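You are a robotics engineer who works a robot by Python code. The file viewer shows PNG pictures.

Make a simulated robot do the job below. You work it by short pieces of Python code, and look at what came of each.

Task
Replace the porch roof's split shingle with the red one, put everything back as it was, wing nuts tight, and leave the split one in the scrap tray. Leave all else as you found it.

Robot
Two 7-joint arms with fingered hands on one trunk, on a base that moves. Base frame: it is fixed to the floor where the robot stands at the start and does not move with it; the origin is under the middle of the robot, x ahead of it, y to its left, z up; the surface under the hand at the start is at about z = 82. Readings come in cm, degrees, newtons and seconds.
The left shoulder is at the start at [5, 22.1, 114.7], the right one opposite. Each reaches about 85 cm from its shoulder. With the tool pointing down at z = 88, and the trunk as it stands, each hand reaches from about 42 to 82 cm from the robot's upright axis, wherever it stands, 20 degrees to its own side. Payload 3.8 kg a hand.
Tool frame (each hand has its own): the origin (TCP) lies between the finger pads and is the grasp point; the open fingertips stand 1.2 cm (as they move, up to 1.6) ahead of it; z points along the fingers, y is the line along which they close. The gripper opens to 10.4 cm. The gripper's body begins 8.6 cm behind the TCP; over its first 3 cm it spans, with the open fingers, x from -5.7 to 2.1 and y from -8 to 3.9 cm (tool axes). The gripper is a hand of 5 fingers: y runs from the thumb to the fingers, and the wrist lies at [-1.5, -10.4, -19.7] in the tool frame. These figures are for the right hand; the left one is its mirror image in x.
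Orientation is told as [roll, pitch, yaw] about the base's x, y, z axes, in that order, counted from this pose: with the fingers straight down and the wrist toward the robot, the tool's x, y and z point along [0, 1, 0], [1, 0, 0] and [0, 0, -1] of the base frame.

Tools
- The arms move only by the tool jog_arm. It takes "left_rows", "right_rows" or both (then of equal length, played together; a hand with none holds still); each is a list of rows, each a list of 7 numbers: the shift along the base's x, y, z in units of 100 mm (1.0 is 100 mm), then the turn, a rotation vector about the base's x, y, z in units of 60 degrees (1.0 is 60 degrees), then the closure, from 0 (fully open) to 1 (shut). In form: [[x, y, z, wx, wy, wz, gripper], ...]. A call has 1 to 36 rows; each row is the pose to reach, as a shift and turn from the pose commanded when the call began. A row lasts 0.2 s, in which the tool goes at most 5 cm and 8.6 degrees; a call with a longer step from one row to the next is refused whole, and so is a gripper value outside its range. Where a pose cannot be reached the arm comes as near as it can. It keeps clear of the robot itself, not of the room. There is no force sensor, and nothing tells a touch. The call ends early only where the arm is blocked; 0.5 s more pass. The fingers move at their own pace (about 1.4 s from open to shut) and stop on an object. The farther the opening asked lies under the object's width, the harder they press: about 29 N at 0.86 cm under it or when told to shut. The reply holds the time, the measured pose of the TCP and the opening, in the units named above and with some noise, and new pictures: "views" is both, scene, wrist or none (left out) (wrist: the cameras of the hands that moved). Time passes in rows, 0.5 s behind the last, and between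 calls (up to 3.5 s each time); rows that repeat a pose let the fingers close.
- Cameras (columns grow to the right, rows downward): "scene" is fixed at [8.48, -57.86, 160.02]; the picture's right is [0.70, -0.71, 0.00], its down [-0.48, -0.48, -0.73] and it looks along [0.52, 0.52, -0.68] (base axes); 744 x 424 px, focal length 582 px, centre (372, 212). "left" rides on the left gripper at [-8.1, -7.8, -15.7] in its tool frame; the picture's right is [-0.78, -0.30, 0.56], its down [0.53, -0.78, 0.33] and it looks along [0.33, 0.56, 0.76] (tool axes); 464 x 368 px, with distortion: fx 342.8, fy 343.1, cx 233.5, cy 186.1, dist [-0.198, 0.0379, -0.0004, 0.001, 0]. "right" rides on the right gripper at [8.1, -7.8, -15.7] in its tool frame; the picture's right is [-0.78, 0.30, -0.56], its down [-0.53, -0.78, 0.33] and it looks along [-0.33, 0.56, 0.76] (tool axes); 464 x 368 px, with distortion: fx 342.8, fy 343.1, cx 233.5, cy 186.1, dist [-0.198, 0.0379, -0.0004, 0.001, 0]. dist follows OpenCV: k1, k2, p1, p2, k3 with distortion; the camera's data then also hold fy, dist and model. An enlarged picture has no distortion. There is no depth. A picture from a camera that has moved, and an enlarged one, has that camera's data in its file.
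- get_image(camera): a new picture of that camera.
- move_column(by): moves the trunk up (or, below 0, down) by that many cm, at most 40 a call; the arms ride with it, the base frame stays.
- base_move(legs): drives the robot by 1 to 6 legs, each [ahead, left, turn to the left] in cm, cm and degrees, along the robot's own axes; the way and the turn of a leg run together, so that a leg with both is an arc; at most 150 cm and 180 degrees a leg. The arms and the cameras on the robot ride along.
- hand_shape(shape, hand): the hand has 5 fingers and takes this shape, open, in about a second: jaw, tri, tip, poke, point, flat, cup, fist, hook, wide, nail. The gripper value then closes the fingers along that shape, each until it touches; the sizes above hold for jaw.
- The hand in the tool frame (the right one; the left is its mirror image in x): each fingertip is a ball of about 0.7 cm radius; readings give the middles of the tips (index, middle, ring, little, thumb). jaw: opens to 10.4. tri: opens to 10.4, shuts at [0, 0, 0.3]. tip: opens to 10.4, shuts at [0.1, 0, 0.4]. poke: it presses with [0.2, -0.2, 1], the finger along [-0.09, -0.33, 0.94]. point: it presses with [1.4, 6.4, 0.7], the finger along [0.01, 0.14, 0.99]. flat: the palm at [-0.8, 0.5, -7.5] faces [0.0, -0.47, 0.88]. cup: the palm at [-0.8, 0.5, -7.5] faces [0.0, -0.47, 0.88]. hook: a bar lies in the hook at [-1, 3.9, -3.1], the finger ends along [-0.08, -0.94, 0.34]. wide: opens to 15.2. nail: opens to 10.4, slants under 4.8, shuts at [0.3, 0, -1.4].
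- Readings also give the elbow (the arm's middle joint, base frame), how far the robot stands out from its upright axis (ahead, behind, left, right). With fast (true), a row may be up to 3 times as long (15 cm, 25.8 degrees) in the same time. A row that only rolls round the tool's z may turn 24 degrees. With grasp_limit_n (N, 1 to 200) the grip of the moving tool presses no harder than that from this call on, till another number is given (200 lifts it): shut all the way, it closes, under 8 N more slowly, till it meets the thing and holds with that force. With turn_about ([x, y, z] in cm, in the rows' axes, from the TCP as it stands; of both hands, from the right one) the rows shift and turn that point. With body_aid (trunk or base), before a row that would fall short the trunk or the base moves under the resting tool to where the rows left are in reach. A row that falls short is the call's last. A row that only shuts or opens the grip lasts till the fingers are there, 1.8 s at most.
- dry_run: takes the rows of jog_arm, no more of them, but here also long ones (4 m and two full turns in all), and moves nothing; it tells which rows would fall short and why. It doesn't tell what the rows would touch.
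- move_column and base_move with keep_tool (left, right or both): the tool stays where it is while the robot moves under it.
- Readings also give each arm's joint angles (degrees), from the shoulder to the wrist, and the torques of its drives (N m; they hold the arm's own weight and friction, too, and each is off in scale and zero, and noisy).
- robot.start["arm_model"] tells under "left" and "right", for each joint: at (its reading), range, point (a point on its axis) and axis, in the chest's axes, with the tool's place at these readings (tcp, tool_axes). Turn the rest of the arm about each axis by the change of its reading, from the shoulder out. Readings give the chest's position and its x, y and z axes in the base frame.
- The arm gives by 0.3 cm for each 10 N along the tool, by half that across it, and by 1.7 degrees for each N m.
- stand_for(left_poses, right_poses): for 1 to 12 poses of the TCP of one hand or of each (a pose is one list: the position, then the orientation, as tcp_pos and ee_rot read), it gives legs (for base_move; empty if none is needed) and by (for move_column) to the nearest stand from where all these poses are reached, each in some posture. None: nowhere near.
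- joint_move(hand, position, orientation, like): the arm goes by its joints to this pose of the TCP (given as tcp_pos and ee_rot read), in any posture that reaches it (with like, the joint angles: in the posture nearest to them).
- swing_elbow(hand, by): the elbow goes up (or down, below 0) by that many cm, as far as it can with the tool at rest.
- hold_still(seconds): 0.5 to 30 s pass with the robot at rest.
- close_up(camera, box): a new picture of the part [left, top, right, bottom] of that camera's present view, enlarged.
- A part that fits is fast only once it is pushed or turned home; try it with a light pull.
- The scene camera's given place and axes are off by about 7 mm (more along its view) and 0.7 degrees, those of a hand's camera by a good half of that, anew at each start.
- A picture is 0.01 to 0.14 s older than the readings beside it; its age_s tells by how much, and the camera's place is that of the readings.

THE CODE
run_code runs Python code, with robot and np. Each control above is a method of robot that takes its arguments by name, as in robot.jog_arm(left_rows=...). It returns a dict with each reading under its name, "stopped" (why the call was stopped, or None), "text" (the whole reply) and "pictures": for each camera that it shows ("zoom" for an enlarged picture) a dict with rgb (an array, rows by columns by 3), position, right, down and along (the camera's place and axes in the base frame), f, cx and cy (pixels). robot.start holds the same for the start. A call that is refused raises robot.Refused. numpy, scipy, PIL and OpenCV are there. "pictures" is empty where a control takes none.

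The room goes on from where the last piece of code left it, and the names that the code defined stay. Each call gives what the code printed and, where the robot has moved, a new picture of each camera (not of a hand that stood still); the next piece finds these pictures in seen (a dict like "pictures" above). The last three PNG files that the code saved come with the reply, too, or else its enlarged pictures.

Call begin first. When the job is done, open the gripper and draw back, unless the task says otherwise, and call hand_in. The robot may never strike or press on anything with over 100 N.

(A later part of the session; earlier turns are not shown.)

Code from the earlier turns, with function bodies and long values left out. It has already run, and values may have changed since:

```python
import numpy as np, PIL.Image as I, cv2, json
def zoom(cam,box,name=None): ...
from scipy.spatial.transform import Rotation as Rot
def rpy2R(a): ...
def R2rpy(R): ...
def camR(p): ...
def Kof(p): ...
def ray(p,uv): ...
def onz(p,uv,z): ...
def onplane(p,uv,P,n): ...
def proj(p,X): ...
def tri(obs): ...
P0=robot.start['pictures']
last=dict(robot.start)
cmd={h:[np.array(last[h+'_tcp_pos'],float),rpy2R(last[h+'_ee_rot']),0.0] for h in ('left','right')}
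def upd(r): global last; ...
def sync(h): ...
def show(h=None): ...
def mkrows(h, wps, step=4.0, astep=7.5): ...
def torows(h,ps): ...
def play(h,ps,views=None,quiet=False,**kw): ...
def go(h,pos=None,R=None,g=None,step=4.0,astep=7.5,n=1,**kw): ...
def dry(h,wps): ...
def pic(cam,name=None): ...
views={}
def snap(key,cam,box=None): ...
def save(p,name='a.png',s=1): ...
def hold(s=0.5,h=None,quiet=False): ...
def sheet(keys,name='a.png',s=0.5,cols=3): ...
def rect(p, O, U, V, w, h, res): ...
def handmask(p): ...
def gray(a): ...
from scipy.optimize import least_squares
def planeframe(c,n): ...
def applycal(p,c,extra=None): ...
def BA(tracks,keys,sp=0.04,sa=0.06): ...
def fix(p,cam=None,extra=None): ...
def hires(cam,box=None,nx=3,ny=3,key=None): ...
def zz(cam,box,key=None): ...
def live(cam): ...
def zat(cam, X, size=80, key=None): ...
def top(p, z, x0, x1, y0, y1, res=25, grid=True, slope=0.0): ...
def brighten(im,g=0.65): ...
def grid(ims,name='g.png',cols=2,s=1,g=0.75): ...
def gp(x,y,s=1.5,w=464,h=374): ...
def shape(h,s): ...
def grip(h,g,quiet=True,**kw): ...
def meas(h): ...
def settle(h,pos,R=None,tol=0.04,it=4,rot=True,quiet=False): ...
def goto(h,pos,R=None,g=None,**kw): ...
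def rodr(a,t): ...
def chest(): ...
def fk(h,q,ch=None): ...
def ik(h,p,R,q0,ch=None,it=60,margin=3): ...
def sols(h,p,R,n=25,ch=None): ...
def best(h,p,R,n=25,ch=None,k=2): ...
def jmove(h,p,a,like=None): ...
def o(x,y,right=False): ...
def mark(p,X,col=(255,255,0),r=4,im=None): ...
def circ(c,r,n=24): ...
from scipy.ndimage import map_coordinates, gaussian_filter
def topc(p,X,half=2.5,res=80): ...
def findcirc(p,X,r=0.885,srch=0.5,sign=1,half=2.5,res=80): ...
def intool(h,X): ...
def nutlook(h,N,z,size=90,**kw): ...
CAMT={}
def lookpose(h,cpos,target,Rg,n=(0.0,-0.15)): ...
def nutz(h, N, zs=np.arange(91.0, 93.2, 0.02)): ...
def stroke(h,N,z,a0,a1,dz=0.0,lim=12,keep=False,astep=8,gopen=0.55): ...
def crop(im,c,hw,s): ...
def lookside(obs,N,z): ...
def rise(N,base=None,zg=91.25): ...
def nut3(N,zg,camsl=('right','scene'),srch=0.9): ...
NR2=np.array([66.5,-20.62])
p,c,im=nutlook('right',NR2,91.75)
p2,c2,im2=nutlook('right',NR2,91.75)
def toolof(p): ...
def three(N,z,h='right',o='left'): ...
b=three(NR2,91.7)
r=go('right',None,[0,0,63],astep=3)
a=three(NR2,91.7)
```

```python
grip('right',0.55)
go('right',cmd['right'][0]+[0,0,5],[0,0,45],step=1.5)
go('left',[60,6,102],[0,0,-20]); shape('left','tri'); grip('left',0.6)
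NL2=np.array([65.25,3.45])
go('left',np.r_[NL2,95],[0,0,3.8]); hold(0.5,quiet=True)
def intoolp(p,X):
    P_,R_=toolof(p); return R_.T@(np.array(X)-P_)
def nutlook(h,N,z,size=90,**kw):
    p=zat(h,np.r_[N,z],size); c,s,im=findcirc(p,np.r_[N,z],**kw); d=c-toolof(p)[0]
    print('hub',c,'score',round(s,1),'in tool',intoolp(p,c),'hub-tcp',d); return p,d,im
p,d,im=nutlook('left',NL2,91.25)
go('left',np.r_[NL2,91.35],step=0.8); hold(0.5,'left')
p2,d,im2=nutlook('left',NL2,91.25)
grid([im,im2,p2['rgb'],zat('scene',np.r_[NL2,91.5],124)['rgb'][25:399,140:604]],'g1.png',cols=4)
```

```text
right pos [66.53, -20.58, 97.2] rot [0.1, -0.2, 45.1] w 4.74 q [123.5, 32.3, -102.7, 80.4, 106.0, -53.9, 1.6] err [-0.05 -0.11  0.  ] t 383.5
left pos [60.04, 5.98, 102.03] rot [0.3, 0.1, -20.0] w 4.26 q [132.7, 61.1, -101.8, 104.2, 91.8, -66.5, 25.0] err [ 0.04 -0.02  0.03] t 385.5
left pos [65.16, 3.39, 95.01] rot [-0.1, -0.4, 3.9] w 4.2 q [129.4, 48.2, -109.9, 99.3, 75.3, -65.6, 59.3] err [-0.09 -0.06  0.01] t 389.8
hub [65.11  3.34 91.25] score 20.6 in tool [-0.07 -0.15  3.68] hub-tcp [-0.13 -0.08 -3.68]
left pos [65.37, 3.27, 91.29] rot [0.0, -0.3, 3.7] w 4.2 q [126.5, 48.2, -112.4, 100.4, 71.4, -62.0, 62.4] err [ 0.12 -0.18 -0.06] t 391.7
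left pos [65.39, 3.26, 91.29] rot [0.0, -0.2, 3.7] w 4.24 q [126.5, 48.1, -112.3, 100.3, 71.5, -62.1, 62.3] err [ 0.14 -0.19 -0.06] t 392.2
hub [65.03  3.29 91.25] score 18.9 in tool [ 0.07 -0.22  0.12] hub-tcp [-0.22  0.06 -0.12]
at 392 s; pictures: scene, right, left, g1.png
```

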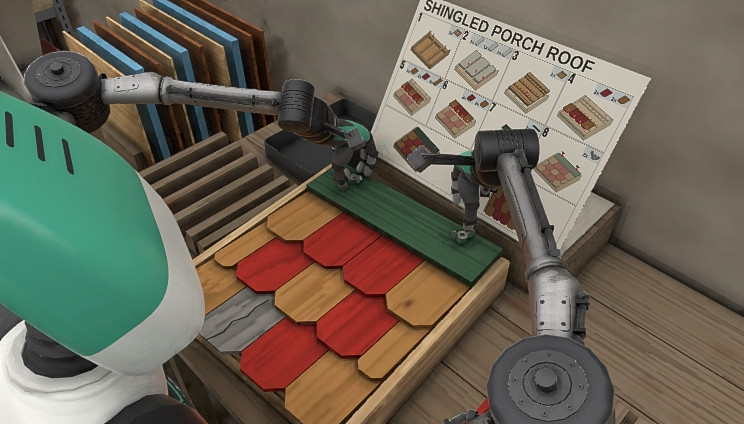

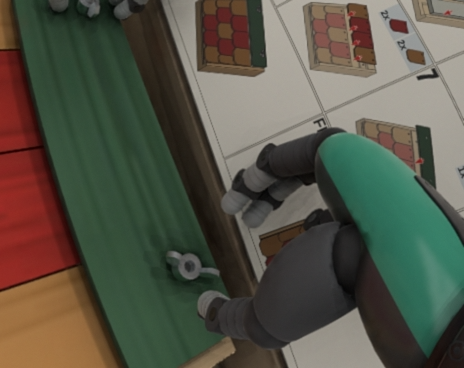

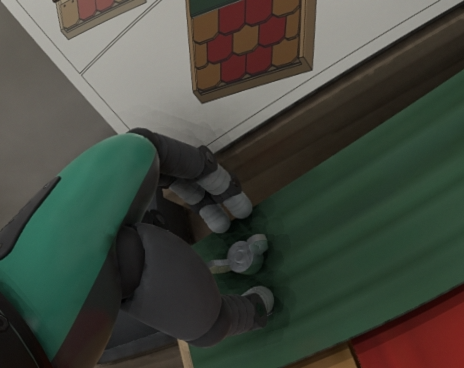

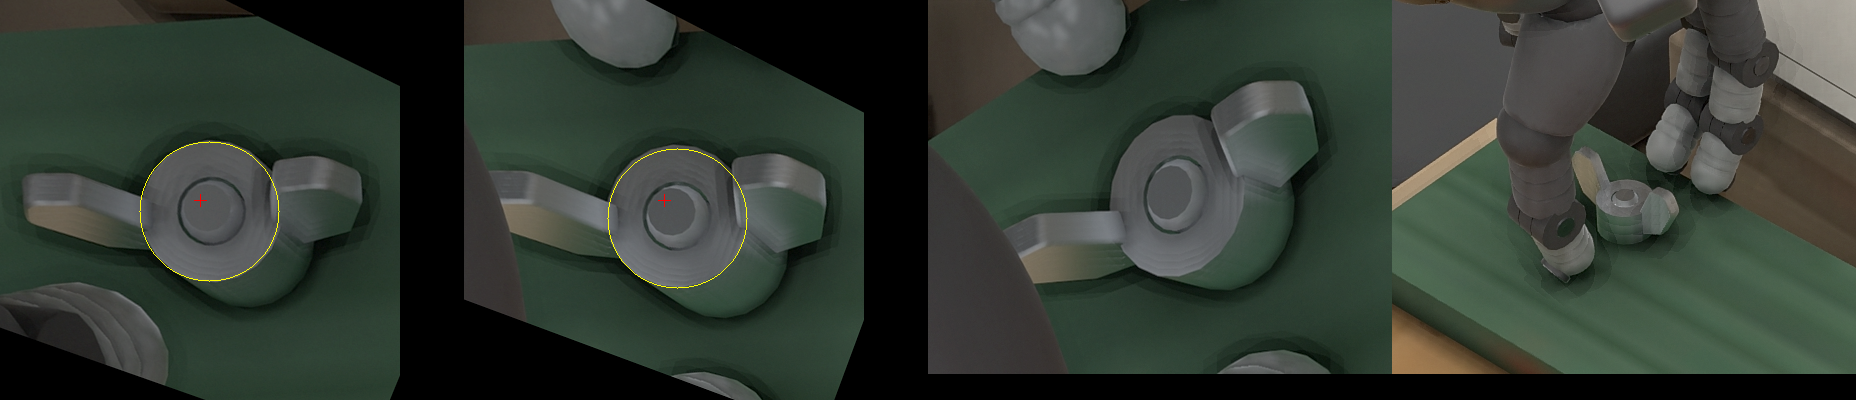

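```python
def g1(p,z=89.0,res=12): 
    im=top(p,z,22,74,-36,14,res,grid=False); return im
REF=g1(views['s0']); res_=12
def w2p(X): return np.array([(14-X[1])*res_,(74-X[0])*res_])
def p2w(u): return np.array([74-u[1]/res_,14-u[0]/res_])
def feat(im):
    f=im.astype(np.float32); f=np.log(f.sum(2)+20)+ (f[...,0]-f[...,1])/(f.sum(2)+20)*2
    return cv2.GaussianBlur(f,(0,0),1.2)-cv2.GaussianBlur(f,(0,0),8)
RP=np.array([0.,0.,0.])
def roofxf(X,rp=None):
    rp=RP if rp is None else rp; X=np.array(X,float); c=np.array([47,-12.]); a=np.radians(rp[2]); M=np.array([[np.cos(a),-np.sin(a)],[np.sin(a),np.cos(a)]])
    Y=X.copy(); Y[...,:2]=(X[...,:2]-c)@M.T+c+rp[:2]; return Y
def roofpose(region=(28,57,-30,-2),p=None,init=None,setit=True):
    global RP
    p=p or hires('scene',box=[190,190,540,424],nx=1,ny=1)
    F0=feat(REF); cur=g1(p); F1=feat(cur)
    xs,ys=np.meshgrid(np.arange(region[0],region[1],0.12),np.arange(region[2],region[3],0.12)); W=np.c_[xs.ravel(),ys.ravel()]
    def samp(F,W): return map_coordinates(F,[(74-W[:,0])*res_,(14-W[:,1])*res_],order=1)
    v0=cv2.erode((REF.max(2)>0).astype(np.uint8),np.ones((25,25))); v1=cv2.erode((cur.max(2)>0).astype(np.uint8),np.ones((25,25)))
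    x=np.array(RP if init is None else init,float)
    W=W[(samp(v0,W)>0)&(samp(v1,roofxf(W,x))>0)]
    for sg in (6,3,0.01):
        A=samp(cv2.GaussianBlur(F0,(0,0),sg),W); B=cv2.GaussianBlur(F1,(0,0),sg)
        r=least_squares(lambda x:samp(B,roofxf(W,x))-A,x,diff_step=None,x_scale=0.1,loss='cauchy',f_scale=0.05,jac=lambda x:np.array([(samp(B,roofxf(W,x+d))-samp(B,roofxf(W,x-d)))/0.06 for d in np.eye(3)*0.03]).T); x=r.x
    cc=np.corrcoef(A,samp(B,roofxf(W,x)))[0,1]
    if setit: RP=x
    print('roof',x,'corr',round(cc,2)); return x
roofpose(init=[0.8,2.2,5.3]); print(roofxf([65.4,-0.55]),roofxf([64.73,-24.56]))
go('left',cmd['left'][0]+[-0.18,0.05,0],n=2,quiet=True)
r=grip('left',1.0,quiet=False,grasp_limit_n=22); print(r['left_joint torques'])
r=go('left',cmd['left'][0]+[0.1,-2.0,0],[0,0,1.0],step=0.25); print(r['left_joint torques'],r['left_fingertips'])
roofpose(init=RP/2)
```

```text
roof [1.01 2.36 5.23] corr 0.95
[65.29  3.44] [ 66.81 -20.53]
1.0 w 0.89 [[-0.88, 0.96, 0.28], [1.0, 1.18, 0.37], [2.34, -0.84, -6.21], [3.58, -0.62, -6.76], [-0.12, -1.14, 0.24]]
[16.14, 2.37, 8.23, -1.9, -0.83, -0.18, -0.2]
left pos [65.29, 1.24, 91.3] rot [0.3, -0.2, 0.9] w 0.56 q [125.7, 46.5, -111.2, 100.3, 71.7, -61.7, 61.3] err [ 0.12 -0.26 -0.05] t 397.6
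[17.04, 1.72, 9.02, -1.5, -0.28, -0.48, -0.33] [[-0.71, 0.18, 0.09], [1.38, 0.98, 0.3], [2.51, -0.38, -6.57], [3.73, -0.5, -7.15], [0.4, -0.11, -0.08]]
roof [1.01 2.36 5.23] corr 0.94
at 398 s; pictures: scene, left, 642_zoom.png, 646_zoom.png
```

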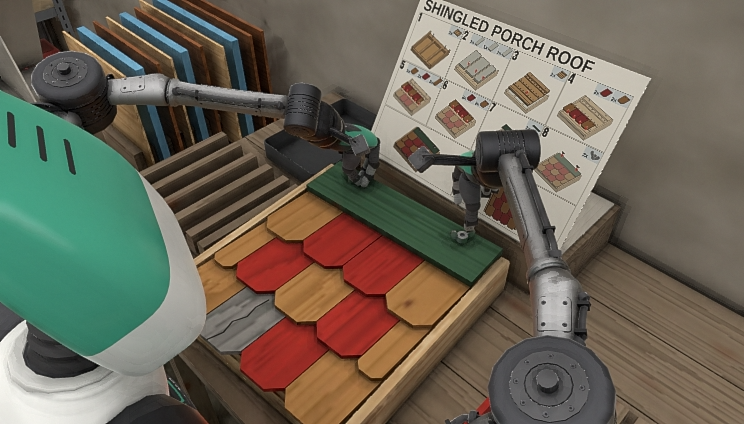

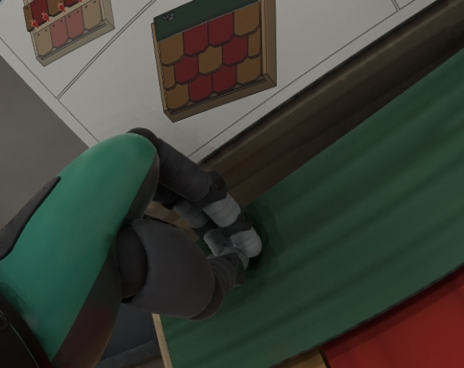

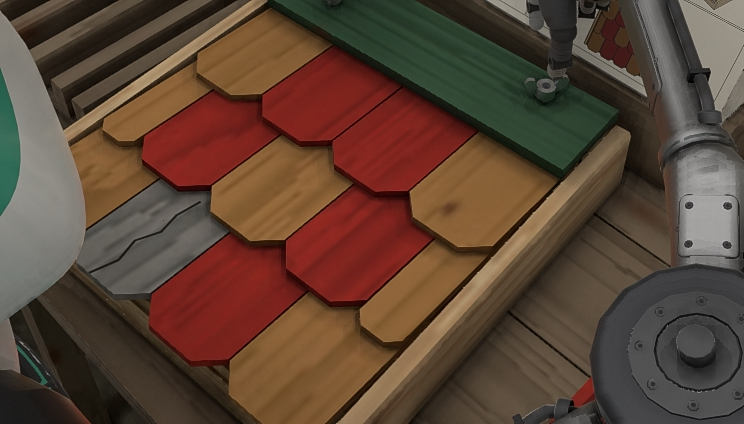

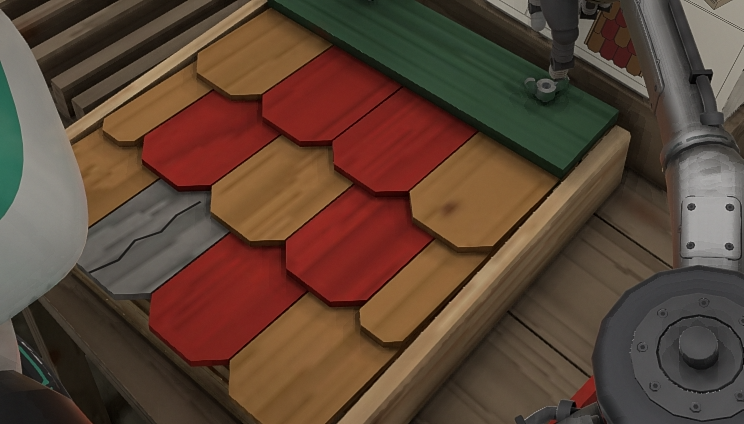

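```python
grip('left',0.5)
go('left',cmd['left'][0]+[0,0,5],step=1.5)
im=zat('scene',np.r_[NL2,91.5],124)['rgb'][25:399,140:604]
go('left',[56,13.5,96],[0,0,-85],g=0.97); print(last['left_elbow'])
go('left',[56,13.2,88.4],step=1.5); hold(0.5,'left'); print(last['left_joint torques'])
grid([im,zat('left',[56,11,88.5],160)['rgb'],zat('scene',[56,11,89],124)['rgb'][25:399,140:604]],'g1.png',cols=3)
```

```text
left pos [65.26, 1.36, 96.57] rot [0.2, 0.0, 1.2] w 5.16 q [127.2, 45.7, -107.3, 97.6, 76.1, -66.1, 57.2] err [ 0.09 -0.14  0.22] t 400.7
left pos [56.07, 13.33, 96.02] rot [0.0, -0.5, -85.1] w 0.32 q [114.3, 65.1, -93.0, 83.9, 128.2, -82.3, -66.0] err [ 0.07 -0.17  0.02] t 403.5
[25.01, 31.86, 110.97]
left pos [56.08, 13.05, 89.01] rot [0.6, -0.8, -85.1] w 0.32 q [105.9, 66.2, -93.4, 86.1, 126.3, -74.4, -70.5] err [ 0.08 -0.15  0.61] t 405.2
left pos [56.07, 13.07, 89.02] rot [0.8, -0.9, -85.1] w 0.32 q [105.9, 66.4, -93.3, 86.2, 126.4, -74.4, -70.6] err [ 0.07 -0.13  0.62] t 405.7
[8.64, 2.25, 4.23, 0.34, -0.83, 0.26, -0.28]
at 406 s; pictures: scene, left, g1.png
```

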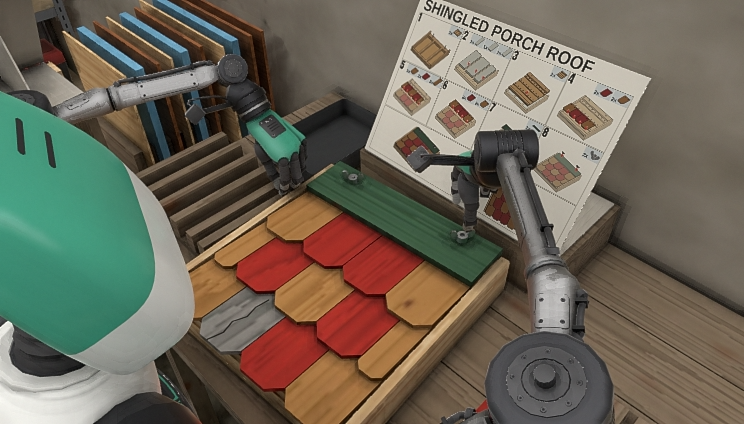

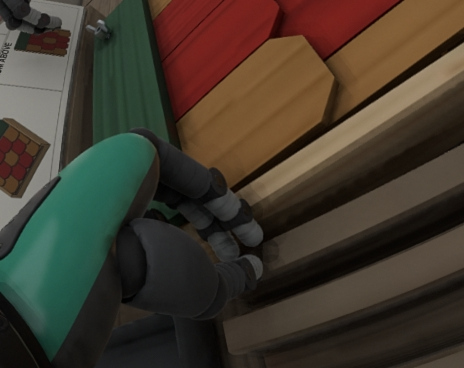

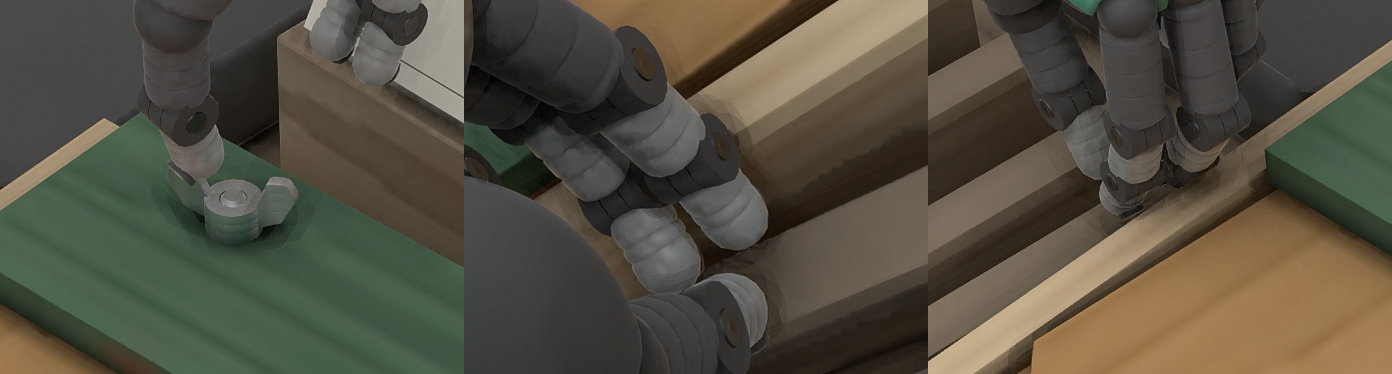

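```python
go('left',[56,13.2,92],step=1.5)
l6=views['l6']
print('rack top',tri([(l6,(982,514)),(views['lb'],(860,335))]),tri([(l6,(1017,488)),(views['lb'],(900,343))]),'tray rim',tri([(l6,(700,648)),(views['lb'],(667,228))]))
go('left',[63,14.0,92],step=2)
go('left',[63,13.8,88.6],step=1.0); hold(0.5,'left'); print(last['left_joint torques'])
r=go('left',[62.8,10.8,88.6],step=0.3); print(r['left_joint torques'],r['left_fingertips'])
roofpose()
grid([zat('left',[63,10,88.5],160)['rgb'],zat('scene',[63,10,89],124)['rgb'][25:399,140:604]],'g1.png',cols=2)
```

```text
left pos [55.91, 13.3, 91.99] rot [-0.1, 0.0, -85.1] w 0.34 q [111.4, 66.1, -95.0, 86.0, 127.2, -77.9, -68.0] err [-0.09  0.1  -0.01] t 406.9
rack top (array([59.65, 13.84, 86.59]), [0.0, 0.0]) (array([59.68, 11.87, 86.32]), [0.03, 0.03]) tray rim (array([64.79, 29.72, 86.35]), [0.1, 0.1])
left pos [63.01, 13.9, 91.9] rot [-0.2, -0.1, -85.2] w 0.34 q [110.5, 51.4, -95.7, 62.1, 129.9, -82.8, -76.1] err [ 0.01 -0.1  -0.1 ] t 408.1
left pos [63.04, 14.01, 88.75] rot [0.1, -0.1, -85.0] w 0.34 q [106.7, 51.7, -95.2, 62.6, 129.3, -79.8, -77.9] err [0.04 0.21 0.15] t 409.3
left pos [63.02, 14.01, 88.76] rot [0.1, -0.1, -85.0] w 0.28 q [106.7, 51.8, -95.1, 62.7, 129.3, -79.8, -77.9] err [0.02 0.21 0.16] t 409.8
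[15.64, 1.04, 7.01, 0.57, 0.67, 0.28, -0.22]
left pos [62.86, 12.26, 89.17] rot [0.6, -0.1, -84.0] w 0.26 q [106.8, 51.9, -94.3, 66.4, 127.7, -77.4, -73.8] err [0.06 1.46 0.57] t 412.5
[9.82, -11.62, 6.46, 10.78, 4.64, 0.68, 0.05] [[-0.75, 0.33, 0.19], [0.89, 0.2, 0.02], [2.5, -0.73, -5.6], [3.64, -0.77, -6.16], [0.02, -1.05, 0.41]]
roof [1.01 2.32 5.15] corr 0.95
at 413 s; pictures: scene, right, left, g1.png
```

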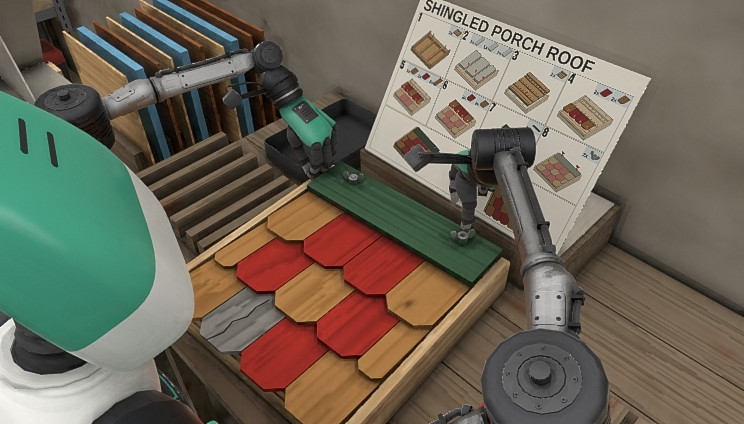

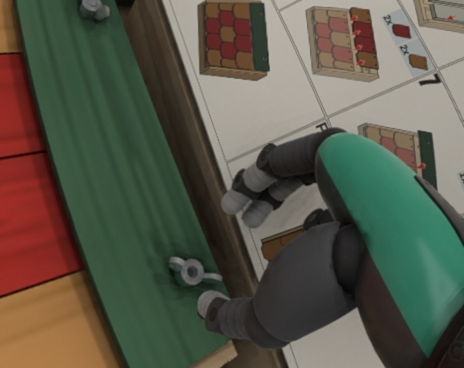

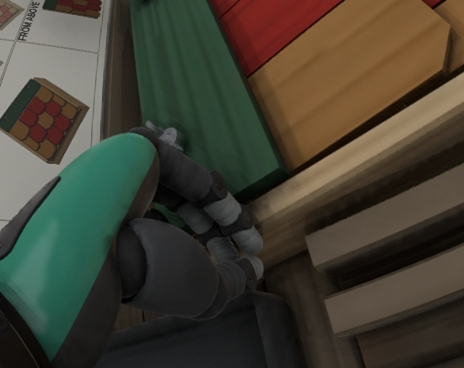

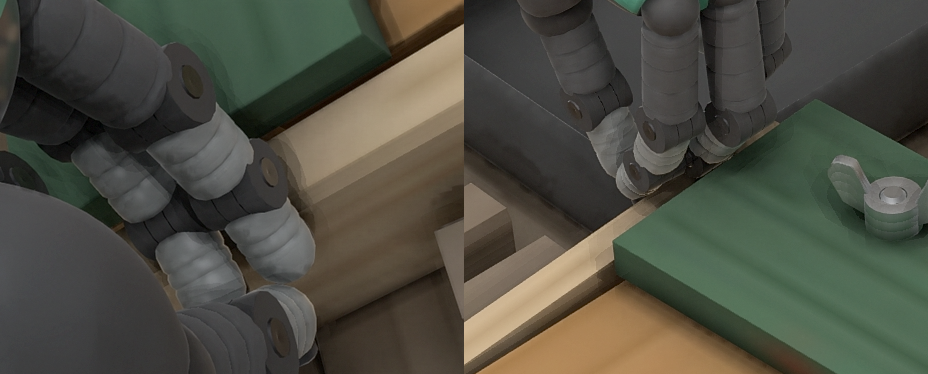

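```python
def force(h,t0,r=None):
    r=r or last; P,Rr,pts,axs=fk(h,r[h+'_joint angles']); J=np.cross(axs,(P-pts)/100)
    w=np.array([1,1,1,1,2,2,2.]); dt=np.array(r[h+'_joint torques'])-t0
    return np.linalg.lstsq(J*w[:,None],dt*w,rcond=None)[0]   # force the hand puts on the world
def tq(h): return np.array(last[h+'_joint torques'])
print(force('left',np.array([15.64, 1.04, 7.01, 0.57, 0.67, 0.28, -0.22])))
go('left',[62.5,14.0,89.0],step=0.6)
Rp=Rot.from_euler('x',-28,degrees=True).as_matrix()@rpy2R([0,0,-85])
print(dry('left',[([62,13.5,90],Rp),([62,8,88],Rp)]))
go('left',[62,13.3,90],Rp,astep=5); print(last['left_elbow'])
go('left',[62,12.8,88.2],step=0.6); hold(0.5,'left'); t0=tq('left')
for y in (12.2,11.6,11.0,10.4,9.8):
    r=go('left',[62,y,88.2],step=0.3,quiet=True); F=force('left',t0); print(y,meas('left')[0],F)
    if r['stopped'] or np.linalg.norm(F)>50: break
roofpose()
grid([zat('left',[62,10,88.5],160)['rgb'],zat('scene',[62,10,89],124)['rgb'][25:399,140:604]],'g1.png',cols=2)
```

```text
[ -2.93 -26.23 -10.  ]
left pos [62.74, 14.17, 89.66] rot [0.5, -0.6, -84.4] w 0.45 q [107.4, 53.0, -94.9, 64.0, 129.4, -79.7, -77.2] err [0.24 0.17 0.66] t 414.3
every row is in reach
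left fingertips at the last pose, as now bent (base frame): [[61.2, 6.8, 88.1], [63.0, 5.8, 88.3], [64.5, 11.4, 92.5], [65.5, 11.9, 93.0], [61.9, 8.7, 87.3]]
left pos [62.12, 13.31, 90.02] rot [-2.4, -27.8, -84.4] w 0.35 q [91.8, 53.4, -79.2, 52.9, 148.6, -86.7, -89.0] err [0.12 0.01 0.02] t 416.0
[29.99, 28.35, 104.36]
left pos [62.02, 12.75, 88.49] rot [-2.2, -27.9, -84.4] w 0.35 q [85.2, 52.2, -70.1, 53.0, 143.0, -86.8, -88.4] err [ 0.02 -0.05  0.29] t 417.1
left pos [62.06, 12.74, 88.45] rot [-2.3, -28.1, -84.3] w 0.32 q [85.1, 52.2, -70.1, 53.0, 143.0, -86.7, -88.4] err [ 0.06 -0.06  0.25] t 417.6
12.2 [61.99 12.58 88.45] [-0.27 -4.71 -2.09]
11.6 [62.07 12.56 88.51] [  0.32 -13.43  -2.36]
11.0 [62.04 12.52 88.53] [  0.36 -23.17  -2.11]
10.4 [62.17 11.86 88.63] [ -0.89 -23.42  -4.89]
9.8 [62.22 11.41 88.69] [ -4.77 -24.01  -5.69]
roof [0.96 1.36 3.56] corr 0.96
at 422 s; pictures: scene, left, g1.png
```

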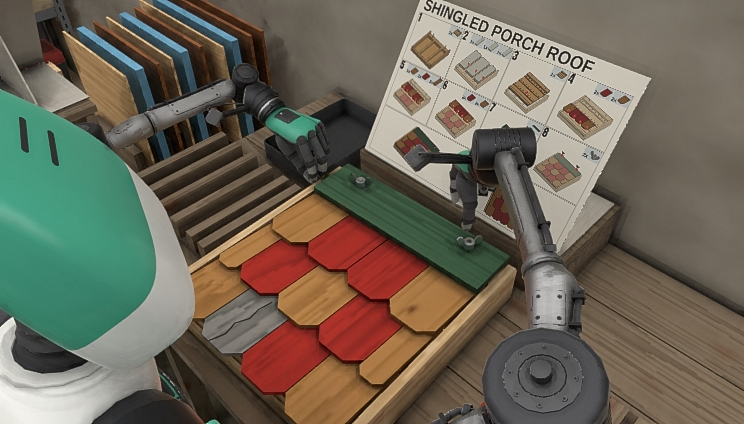

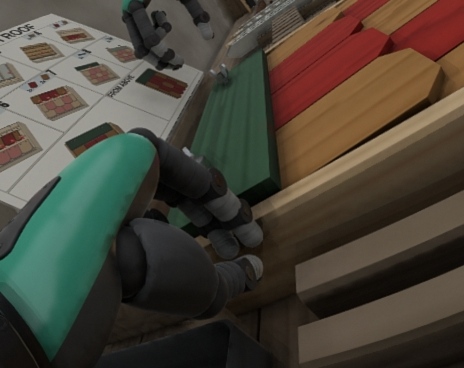

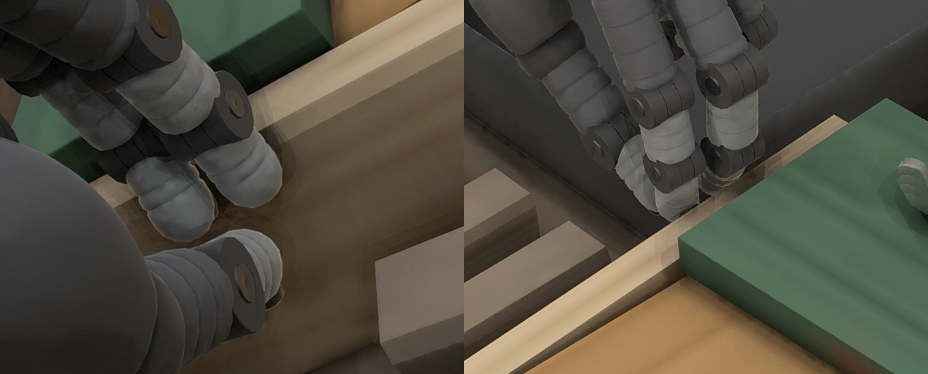

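```python
for i in range(5):
    r=go('left',cmd['left'][0]+[-0.2,-0.55,0],step=0.3,quiet=True); F=force('left',t0); print(meas('left')[0],F)
    x=roofpose()
    if r['stopped'] or np.linalg.norm(F)>50 or roofxf([65,-12])[1]<-11.9: break
go('left',cmd['left'][0]+[0,2.6,0.3],step=0.6)
go('left',cmd['left'][0]+[0,1,7],step=1.5)
roofpose(); print(roofxf([65.4,-0.55]),roofxf([64.73,-24.56]))
save(top(hires('scene',box=[150,140,560,424],nx=2,ny=2),89.3,22,74,-36,14,16),'g1.png')
```

```text
[62.1  10.85 88.89] [ -4.24 -27.43  -8.54]
roof [0.92 1.09 3.16] corr 0.96
[62.02 10.55 88.85] [ -7.85 -30.97 -10.28]
roof [0.91 1.05 3.13] corr 0.96
[61.91  9.86 88.94] [ -7.6  -27.31  -8.38]
roof [0.76 0.37 2.44] corr 0.96
[61.68  9.38 89.09] [-12.51 -31.07 -10.55]
roof [0.75 0.33 2.38] corr 0.96
[61.41  8.8  89.05] [ -8.38 -30.76 -11.46]
roof [ 0.57 -0.25  1.8 ] corr 0.96
left pos [61.31, 9.91, 88.77] rot [-2.3, -28.2, -84.0] w 0.54 q [82.2, 54.6, -67.3, 62.5, 142.0, -81.1, -84.2] err [0.31 0.26 0.27] t 428.9
left pos [61.0, 10.65, 95.64] rot [-2.4, -28.1, -84.4] w 0.43 q [89.8, 55.9, -67.3, 63.3, 142.2, -85.3, -77.4] err [0.   0.   0.14] t 430.4
roof [ 0.57 -0.25  1.8 ] corr 0.96
[65.6  -0.23] [ 65.68 -24.25]
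at 430 s; pictures: scene, right, left, g1.png
```

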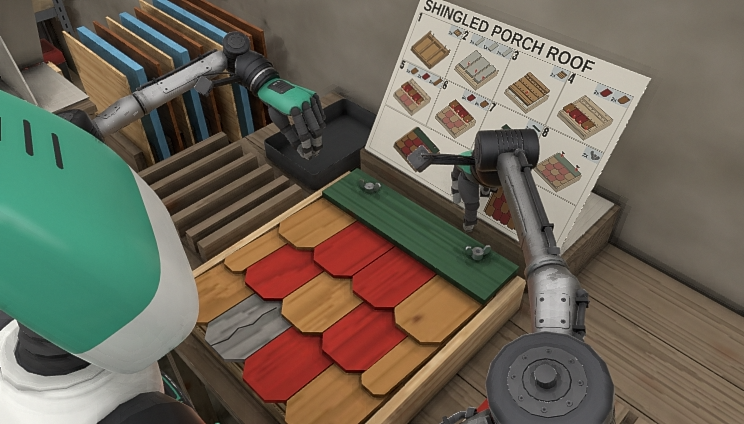

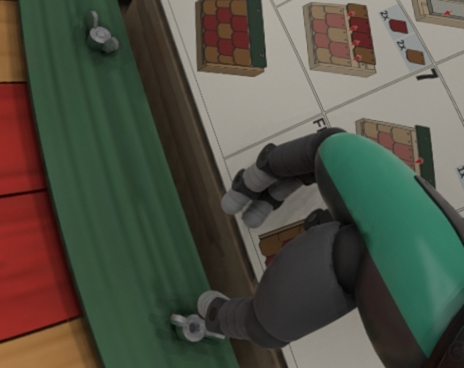

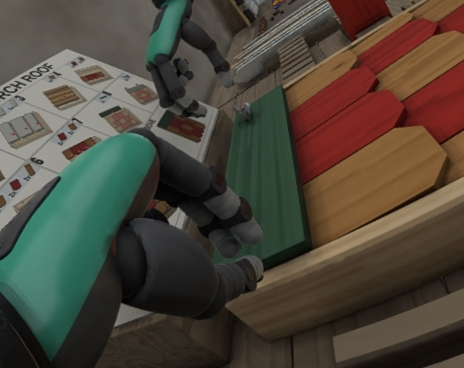

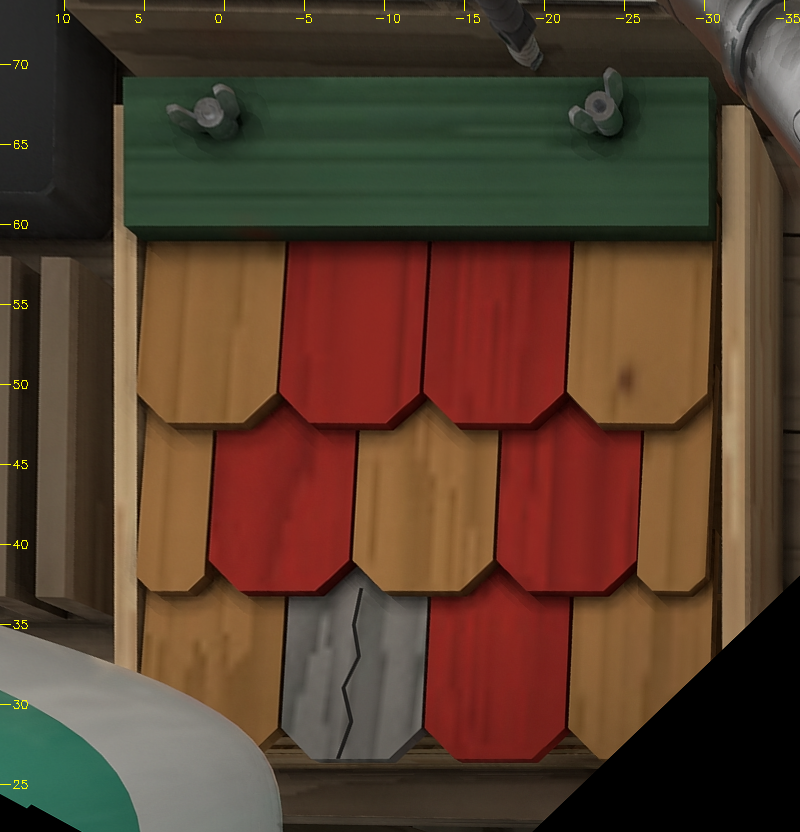

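```python
NR=np.array([65.68,-24.25]); NL=np.array([65.6,-0.23])
def centre(h,N,z,yaw,zt,g=0.6):
    go(h,np.r_[N,z+3],[0,0,yaw],g=g,quiet=True)
    go(h,np.r_[N,z],step=1.0,quiet=True)
    p,d,im=nutlook(h,N,zt)
    go(h,cmd[h][0]+[d[0],d[1],0],n=2,quiet=True); return im
im=centre('right',NR,91.75,44,91.75); print(cmd['right'][0])
t0=tq('right')
r=grip('right',1.0,quiet=False,grasp_limit_n=20); print(force('right',t0))
rows=[three(NR,91.7)]
for a in (56,68,80,92):
    r=go('right',None,[0,0,a],astep=4,quiet=True); T=np.array(r['right_fingertips'])[[0,1,4]]
    print(a,meas('right')[0]-cmd['right'][0],r['right_ee_rot'],T.ravel(),r['right_grip_width'],tq('right'))
    rows.append(three(NR,91.7))
    if abs(T[2,0])>0.5 or np.linalg.norm(meas('right')[0]-cmd['right'][0])>0.5: break
grid([r_[j] for j in range(3) for r_ in rows],'g1.png',cols=len(rows),s=0.8)
```

```text
hub [ 65.28 -24.52  91.75] score 19.6 in tool [-0.09 -0.43 -0.09] hub-tcp [-0.25 -0.36  0.09]
[ 65.43 -24.61  91.75]
1.0 w 0.9 [[0.89, 0.84, 0.39], [-0.95, 1.01, 0.4], [-2.42, -0.68, -5.96], [-3.58, -0.65, -6.69], [0.09, -1.35, 0.23]]
[ 0.88 -2.62 -0.18]
56 [-0.01  0.19 -0.07] [0.3, 0.0, 56.0] [ 0.89  0.84  0.39 -0.77  1.09  0.41  0.15 -1.19  0.21] 0.75 [16.61  0.68  8.21 -2.66 -0.35  0.13 -0.14]
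68 [-0.05  0.18 -0.06] [0.2, -0.1, 68.1] [ 0.89  0.66  0.47 -0.77  1.09  0.41  0.15 -1.19  0.21] 0.7 [17.37 -0.19  8.83 -1.83  0.11  0.53 -0.14]
80 [-0.22 -0.01  0.02] [0.4, 0.0, 79.8] [ 0.93  0.71  0.34 -1.06  1.06  0.38  0.   -1.2   0.23] 0.88 [18.58  0.35  8.71 -2.21  0.15  0.74 -0.19]
92 [-0.25  0.05 -0.11] [0.4, -0.2, 91.8] [ 0.93  0.71  0.34 -1.06  1.06  0.38  0.   -1.2   0.23] 0.84 [20.06  0.41  8.09 -1.78  0.33  0.77 -0.23]
at 440 s; pictures: scene, right, g1.png
```

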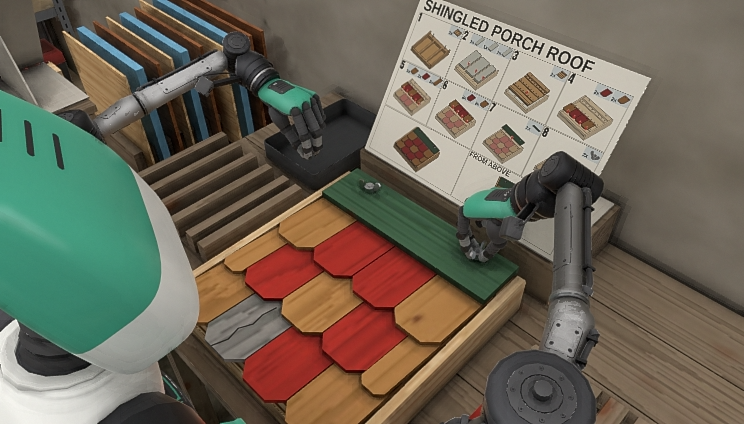

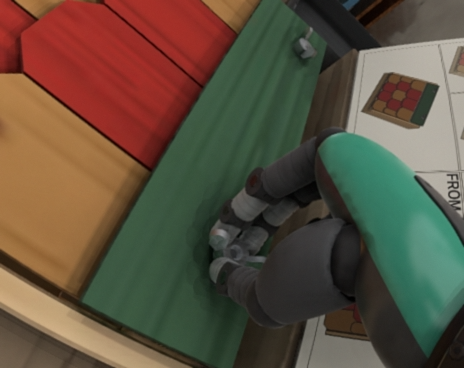

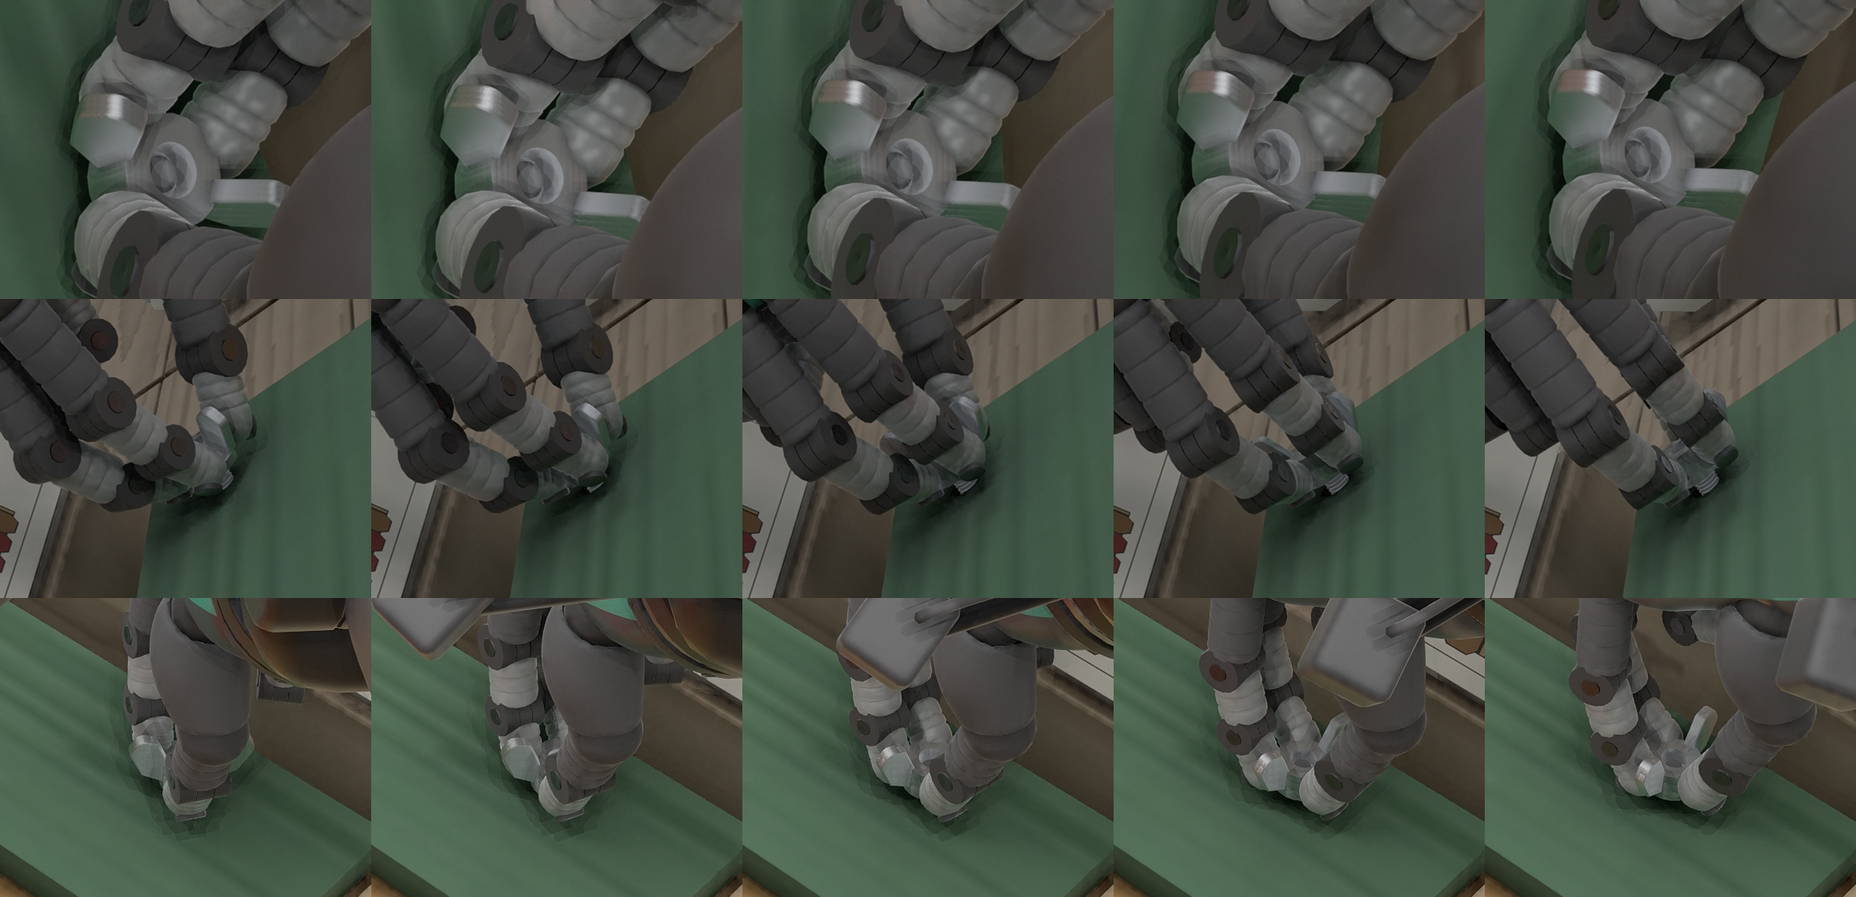

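```python
def pulltest(h,dz=0.4):
    p0=cmd[h][0].copy(); go(h,p0+[0,0,0.05],n=1,quiet=True); t0=tq(h); z0=meas(h)[0][2]
    go(h,p0+[0,0,dz+0.05],n=2,quiet=True); F=force(h,t0); dzm=meas(h)[0][2]-z0
    print('   pull F',F,'rose',round(dzm,2)); return F[2]<2.5,p0
def stroke2(h,N,z,a0,a1,lim=20,seg=45,dz=0.0,gopen=0.55,verbose=False):
    r=play(h,mkrows(h,[(np.r_[N,z+0.5],rpy2R([0,0,(a0+R2rpy(cmd[h][1])[2])/2]),gopen),(np.r_[N,z+0.4],rpy2R([0,0,a0]),gopen),(np.r_[N,z],None,gopen,2)],astep=12),quiet=True)
    if r['stopped']: return False
    r=grip(h,1.0,grasp_limit_n=lim)
    return turn(h,N,z,a0,a1,seg,dz,verbose)
def turn(h,N,z,a0,a1,seg=45,dz=0.0,verbose=False):
    n=int(np.ceil(abs(a1-a0)/seg)); worst=np.zeros(3)
    for i in range(n+1):
        a=a0+(a1-a0)*i/n
        r=go(h,np.r_[N,z+dz*i/n],[0,0,a],astep=7.5,quiet=True) if i else last
        T=np.array(r[h+'_fingertips'])[[0,1,4]]; e=meas(h)[0]-cmd[h][0]
        m=np.array([abs(T[2,0]),np.linalg.norm(e),abs(T[0,1]-T[1,1])]); worst=np.maximum(worst,m)
        bad=r['stopped'] or m[0]>0.45 or m[1]>0.55 or m[2]>0.9 or r[h+'_grip_width']<0.45 or r[h+'_grip_width']>1.7 or T[:,2].min()<0.0
        if verbose or bad: print('  ',round(a),'err',e,T.ravel(),r[h+'_grip_width'])
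        if bad: print('   HALT'); return False
    print('   worst',worst,'w',r[h+'_grip_width']); return True
free,p0=pulltest('right'); print(free)
a=three(NR,91.7); go('right',p0,quiet=True)
grid(a,'g1.png',cols=3)
```

```text
pull F [-0.47  0.59 -1.72] rose 0.54
True
at 442 s; pictures: scene, g1.png
```

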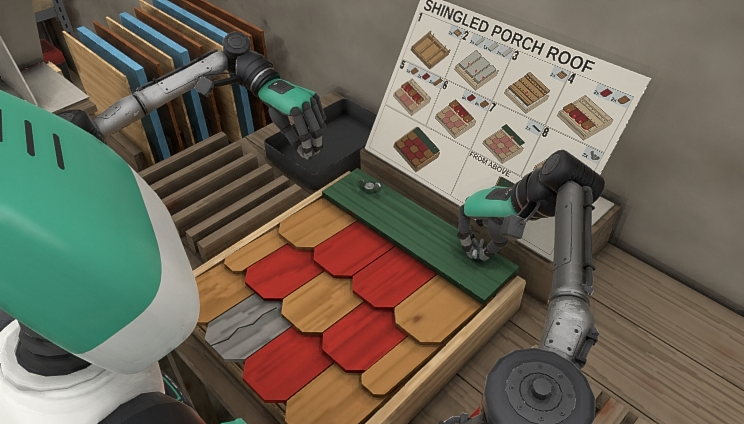

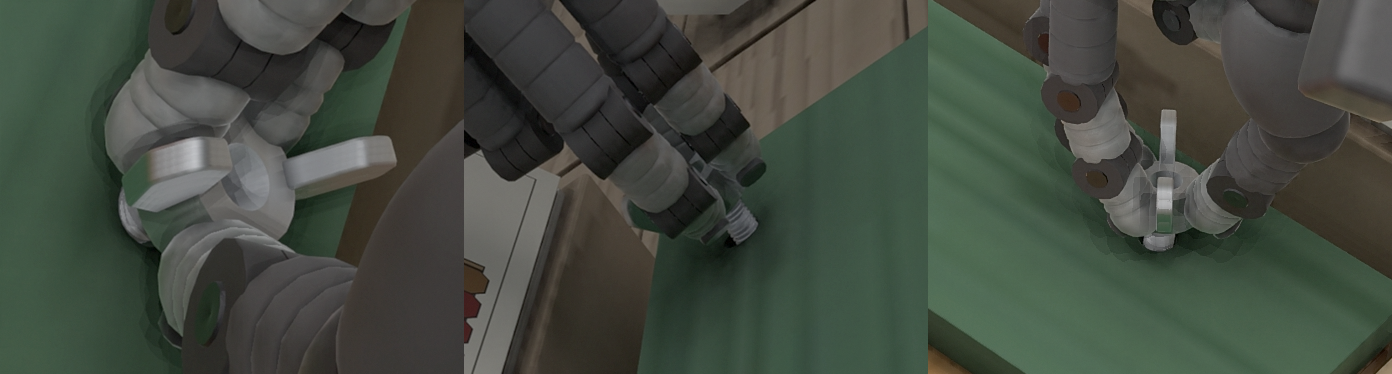

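```python
print(last['right_fingertips'],last['right_grip_width'],tq('right'))
b=three(NR,91.7); grid(a+b,'g1.png',cols=3,s=1.3)
```

```text
[[0.91, 0.63, 0.3], [-0.9, 1.04, 0.46], [-2.51, -0.39, -6.52], [-3.66, -0.66, -7.14], [0.05, -1.12, 0.11]] 0.69 [17.44 -0.74  6.85  0.04  0.57  0.7  -0.06]
at 442 s; pictures: g1.png
```

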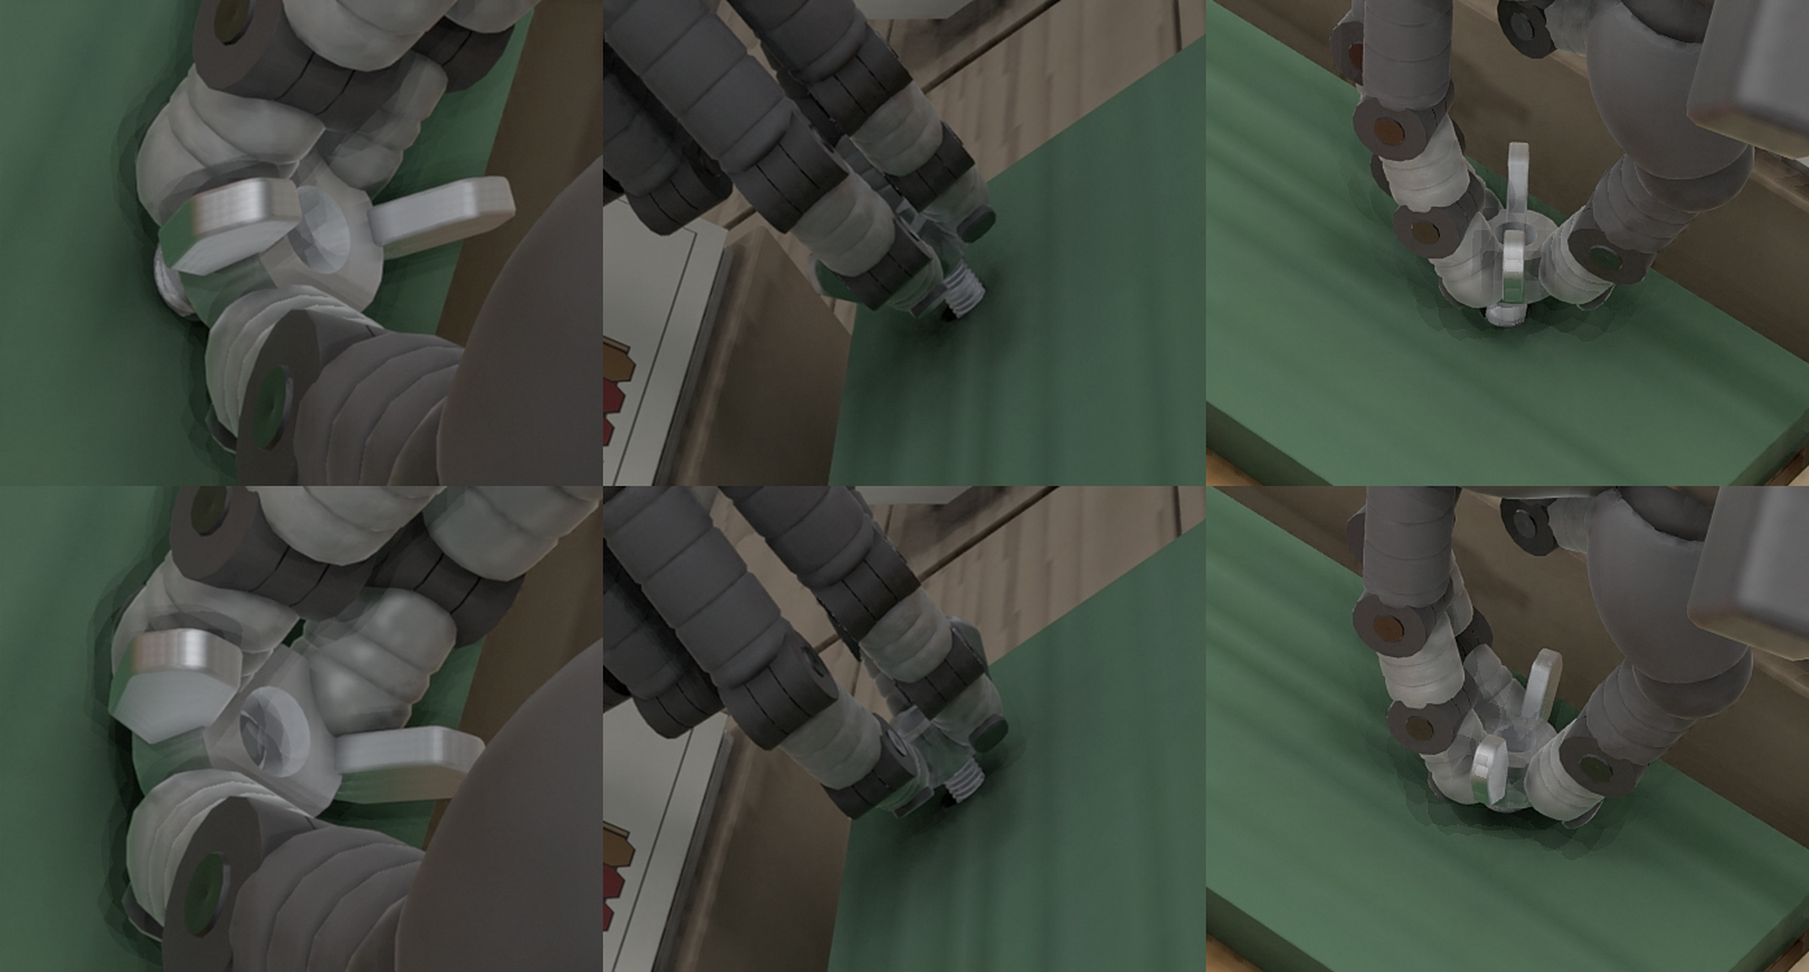

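```python
r=play('right',[(cmd['right'][0],cmd['right'][1],1.0)]*5,quiet=True,grasp_limit_n=6); print(r['right_fingertips'],r['right_grip_width'])
a=three(NR,91.7); t0=tq('right')
r=go('right',cmd['right'][0]+[0,0,0.5],[0,0,95],n=4); print(force('right',t0),r['right_fingertips'],r['right_grip_width'])
b=three(NR,91.7); grid(a+b,'g1.png',cols=3,s=1.0)
```

```text
[[0.93, 0.57, 0.38], [-0.98, 1.12, 0.42], [-2.51, -0.39, -6.52], [-3.66, -0.66, -7.14], [0.02, -1.24, 0.34]] 0.74
right pos [65.26, -24.59, 92.2] rot [0.2, -0.1, 94.8] w 0.66 q [107.2, 27.1, -90.3, 56.1, 126.4, -78.6, -68.1] err [-0.17  0.02 -0.05] t 444.4
[-2.34 -2.18 -0.43] [[0.87, 0.72, 0.36], [-0.91, 1.22, 0.43], [-2.51, -0.39, -6.52], [-3.73, -0.67, -7.0], [0.01, -1.34, 0.31]] 0.66
at 445 s; pictures: scene, right, g1.png
```

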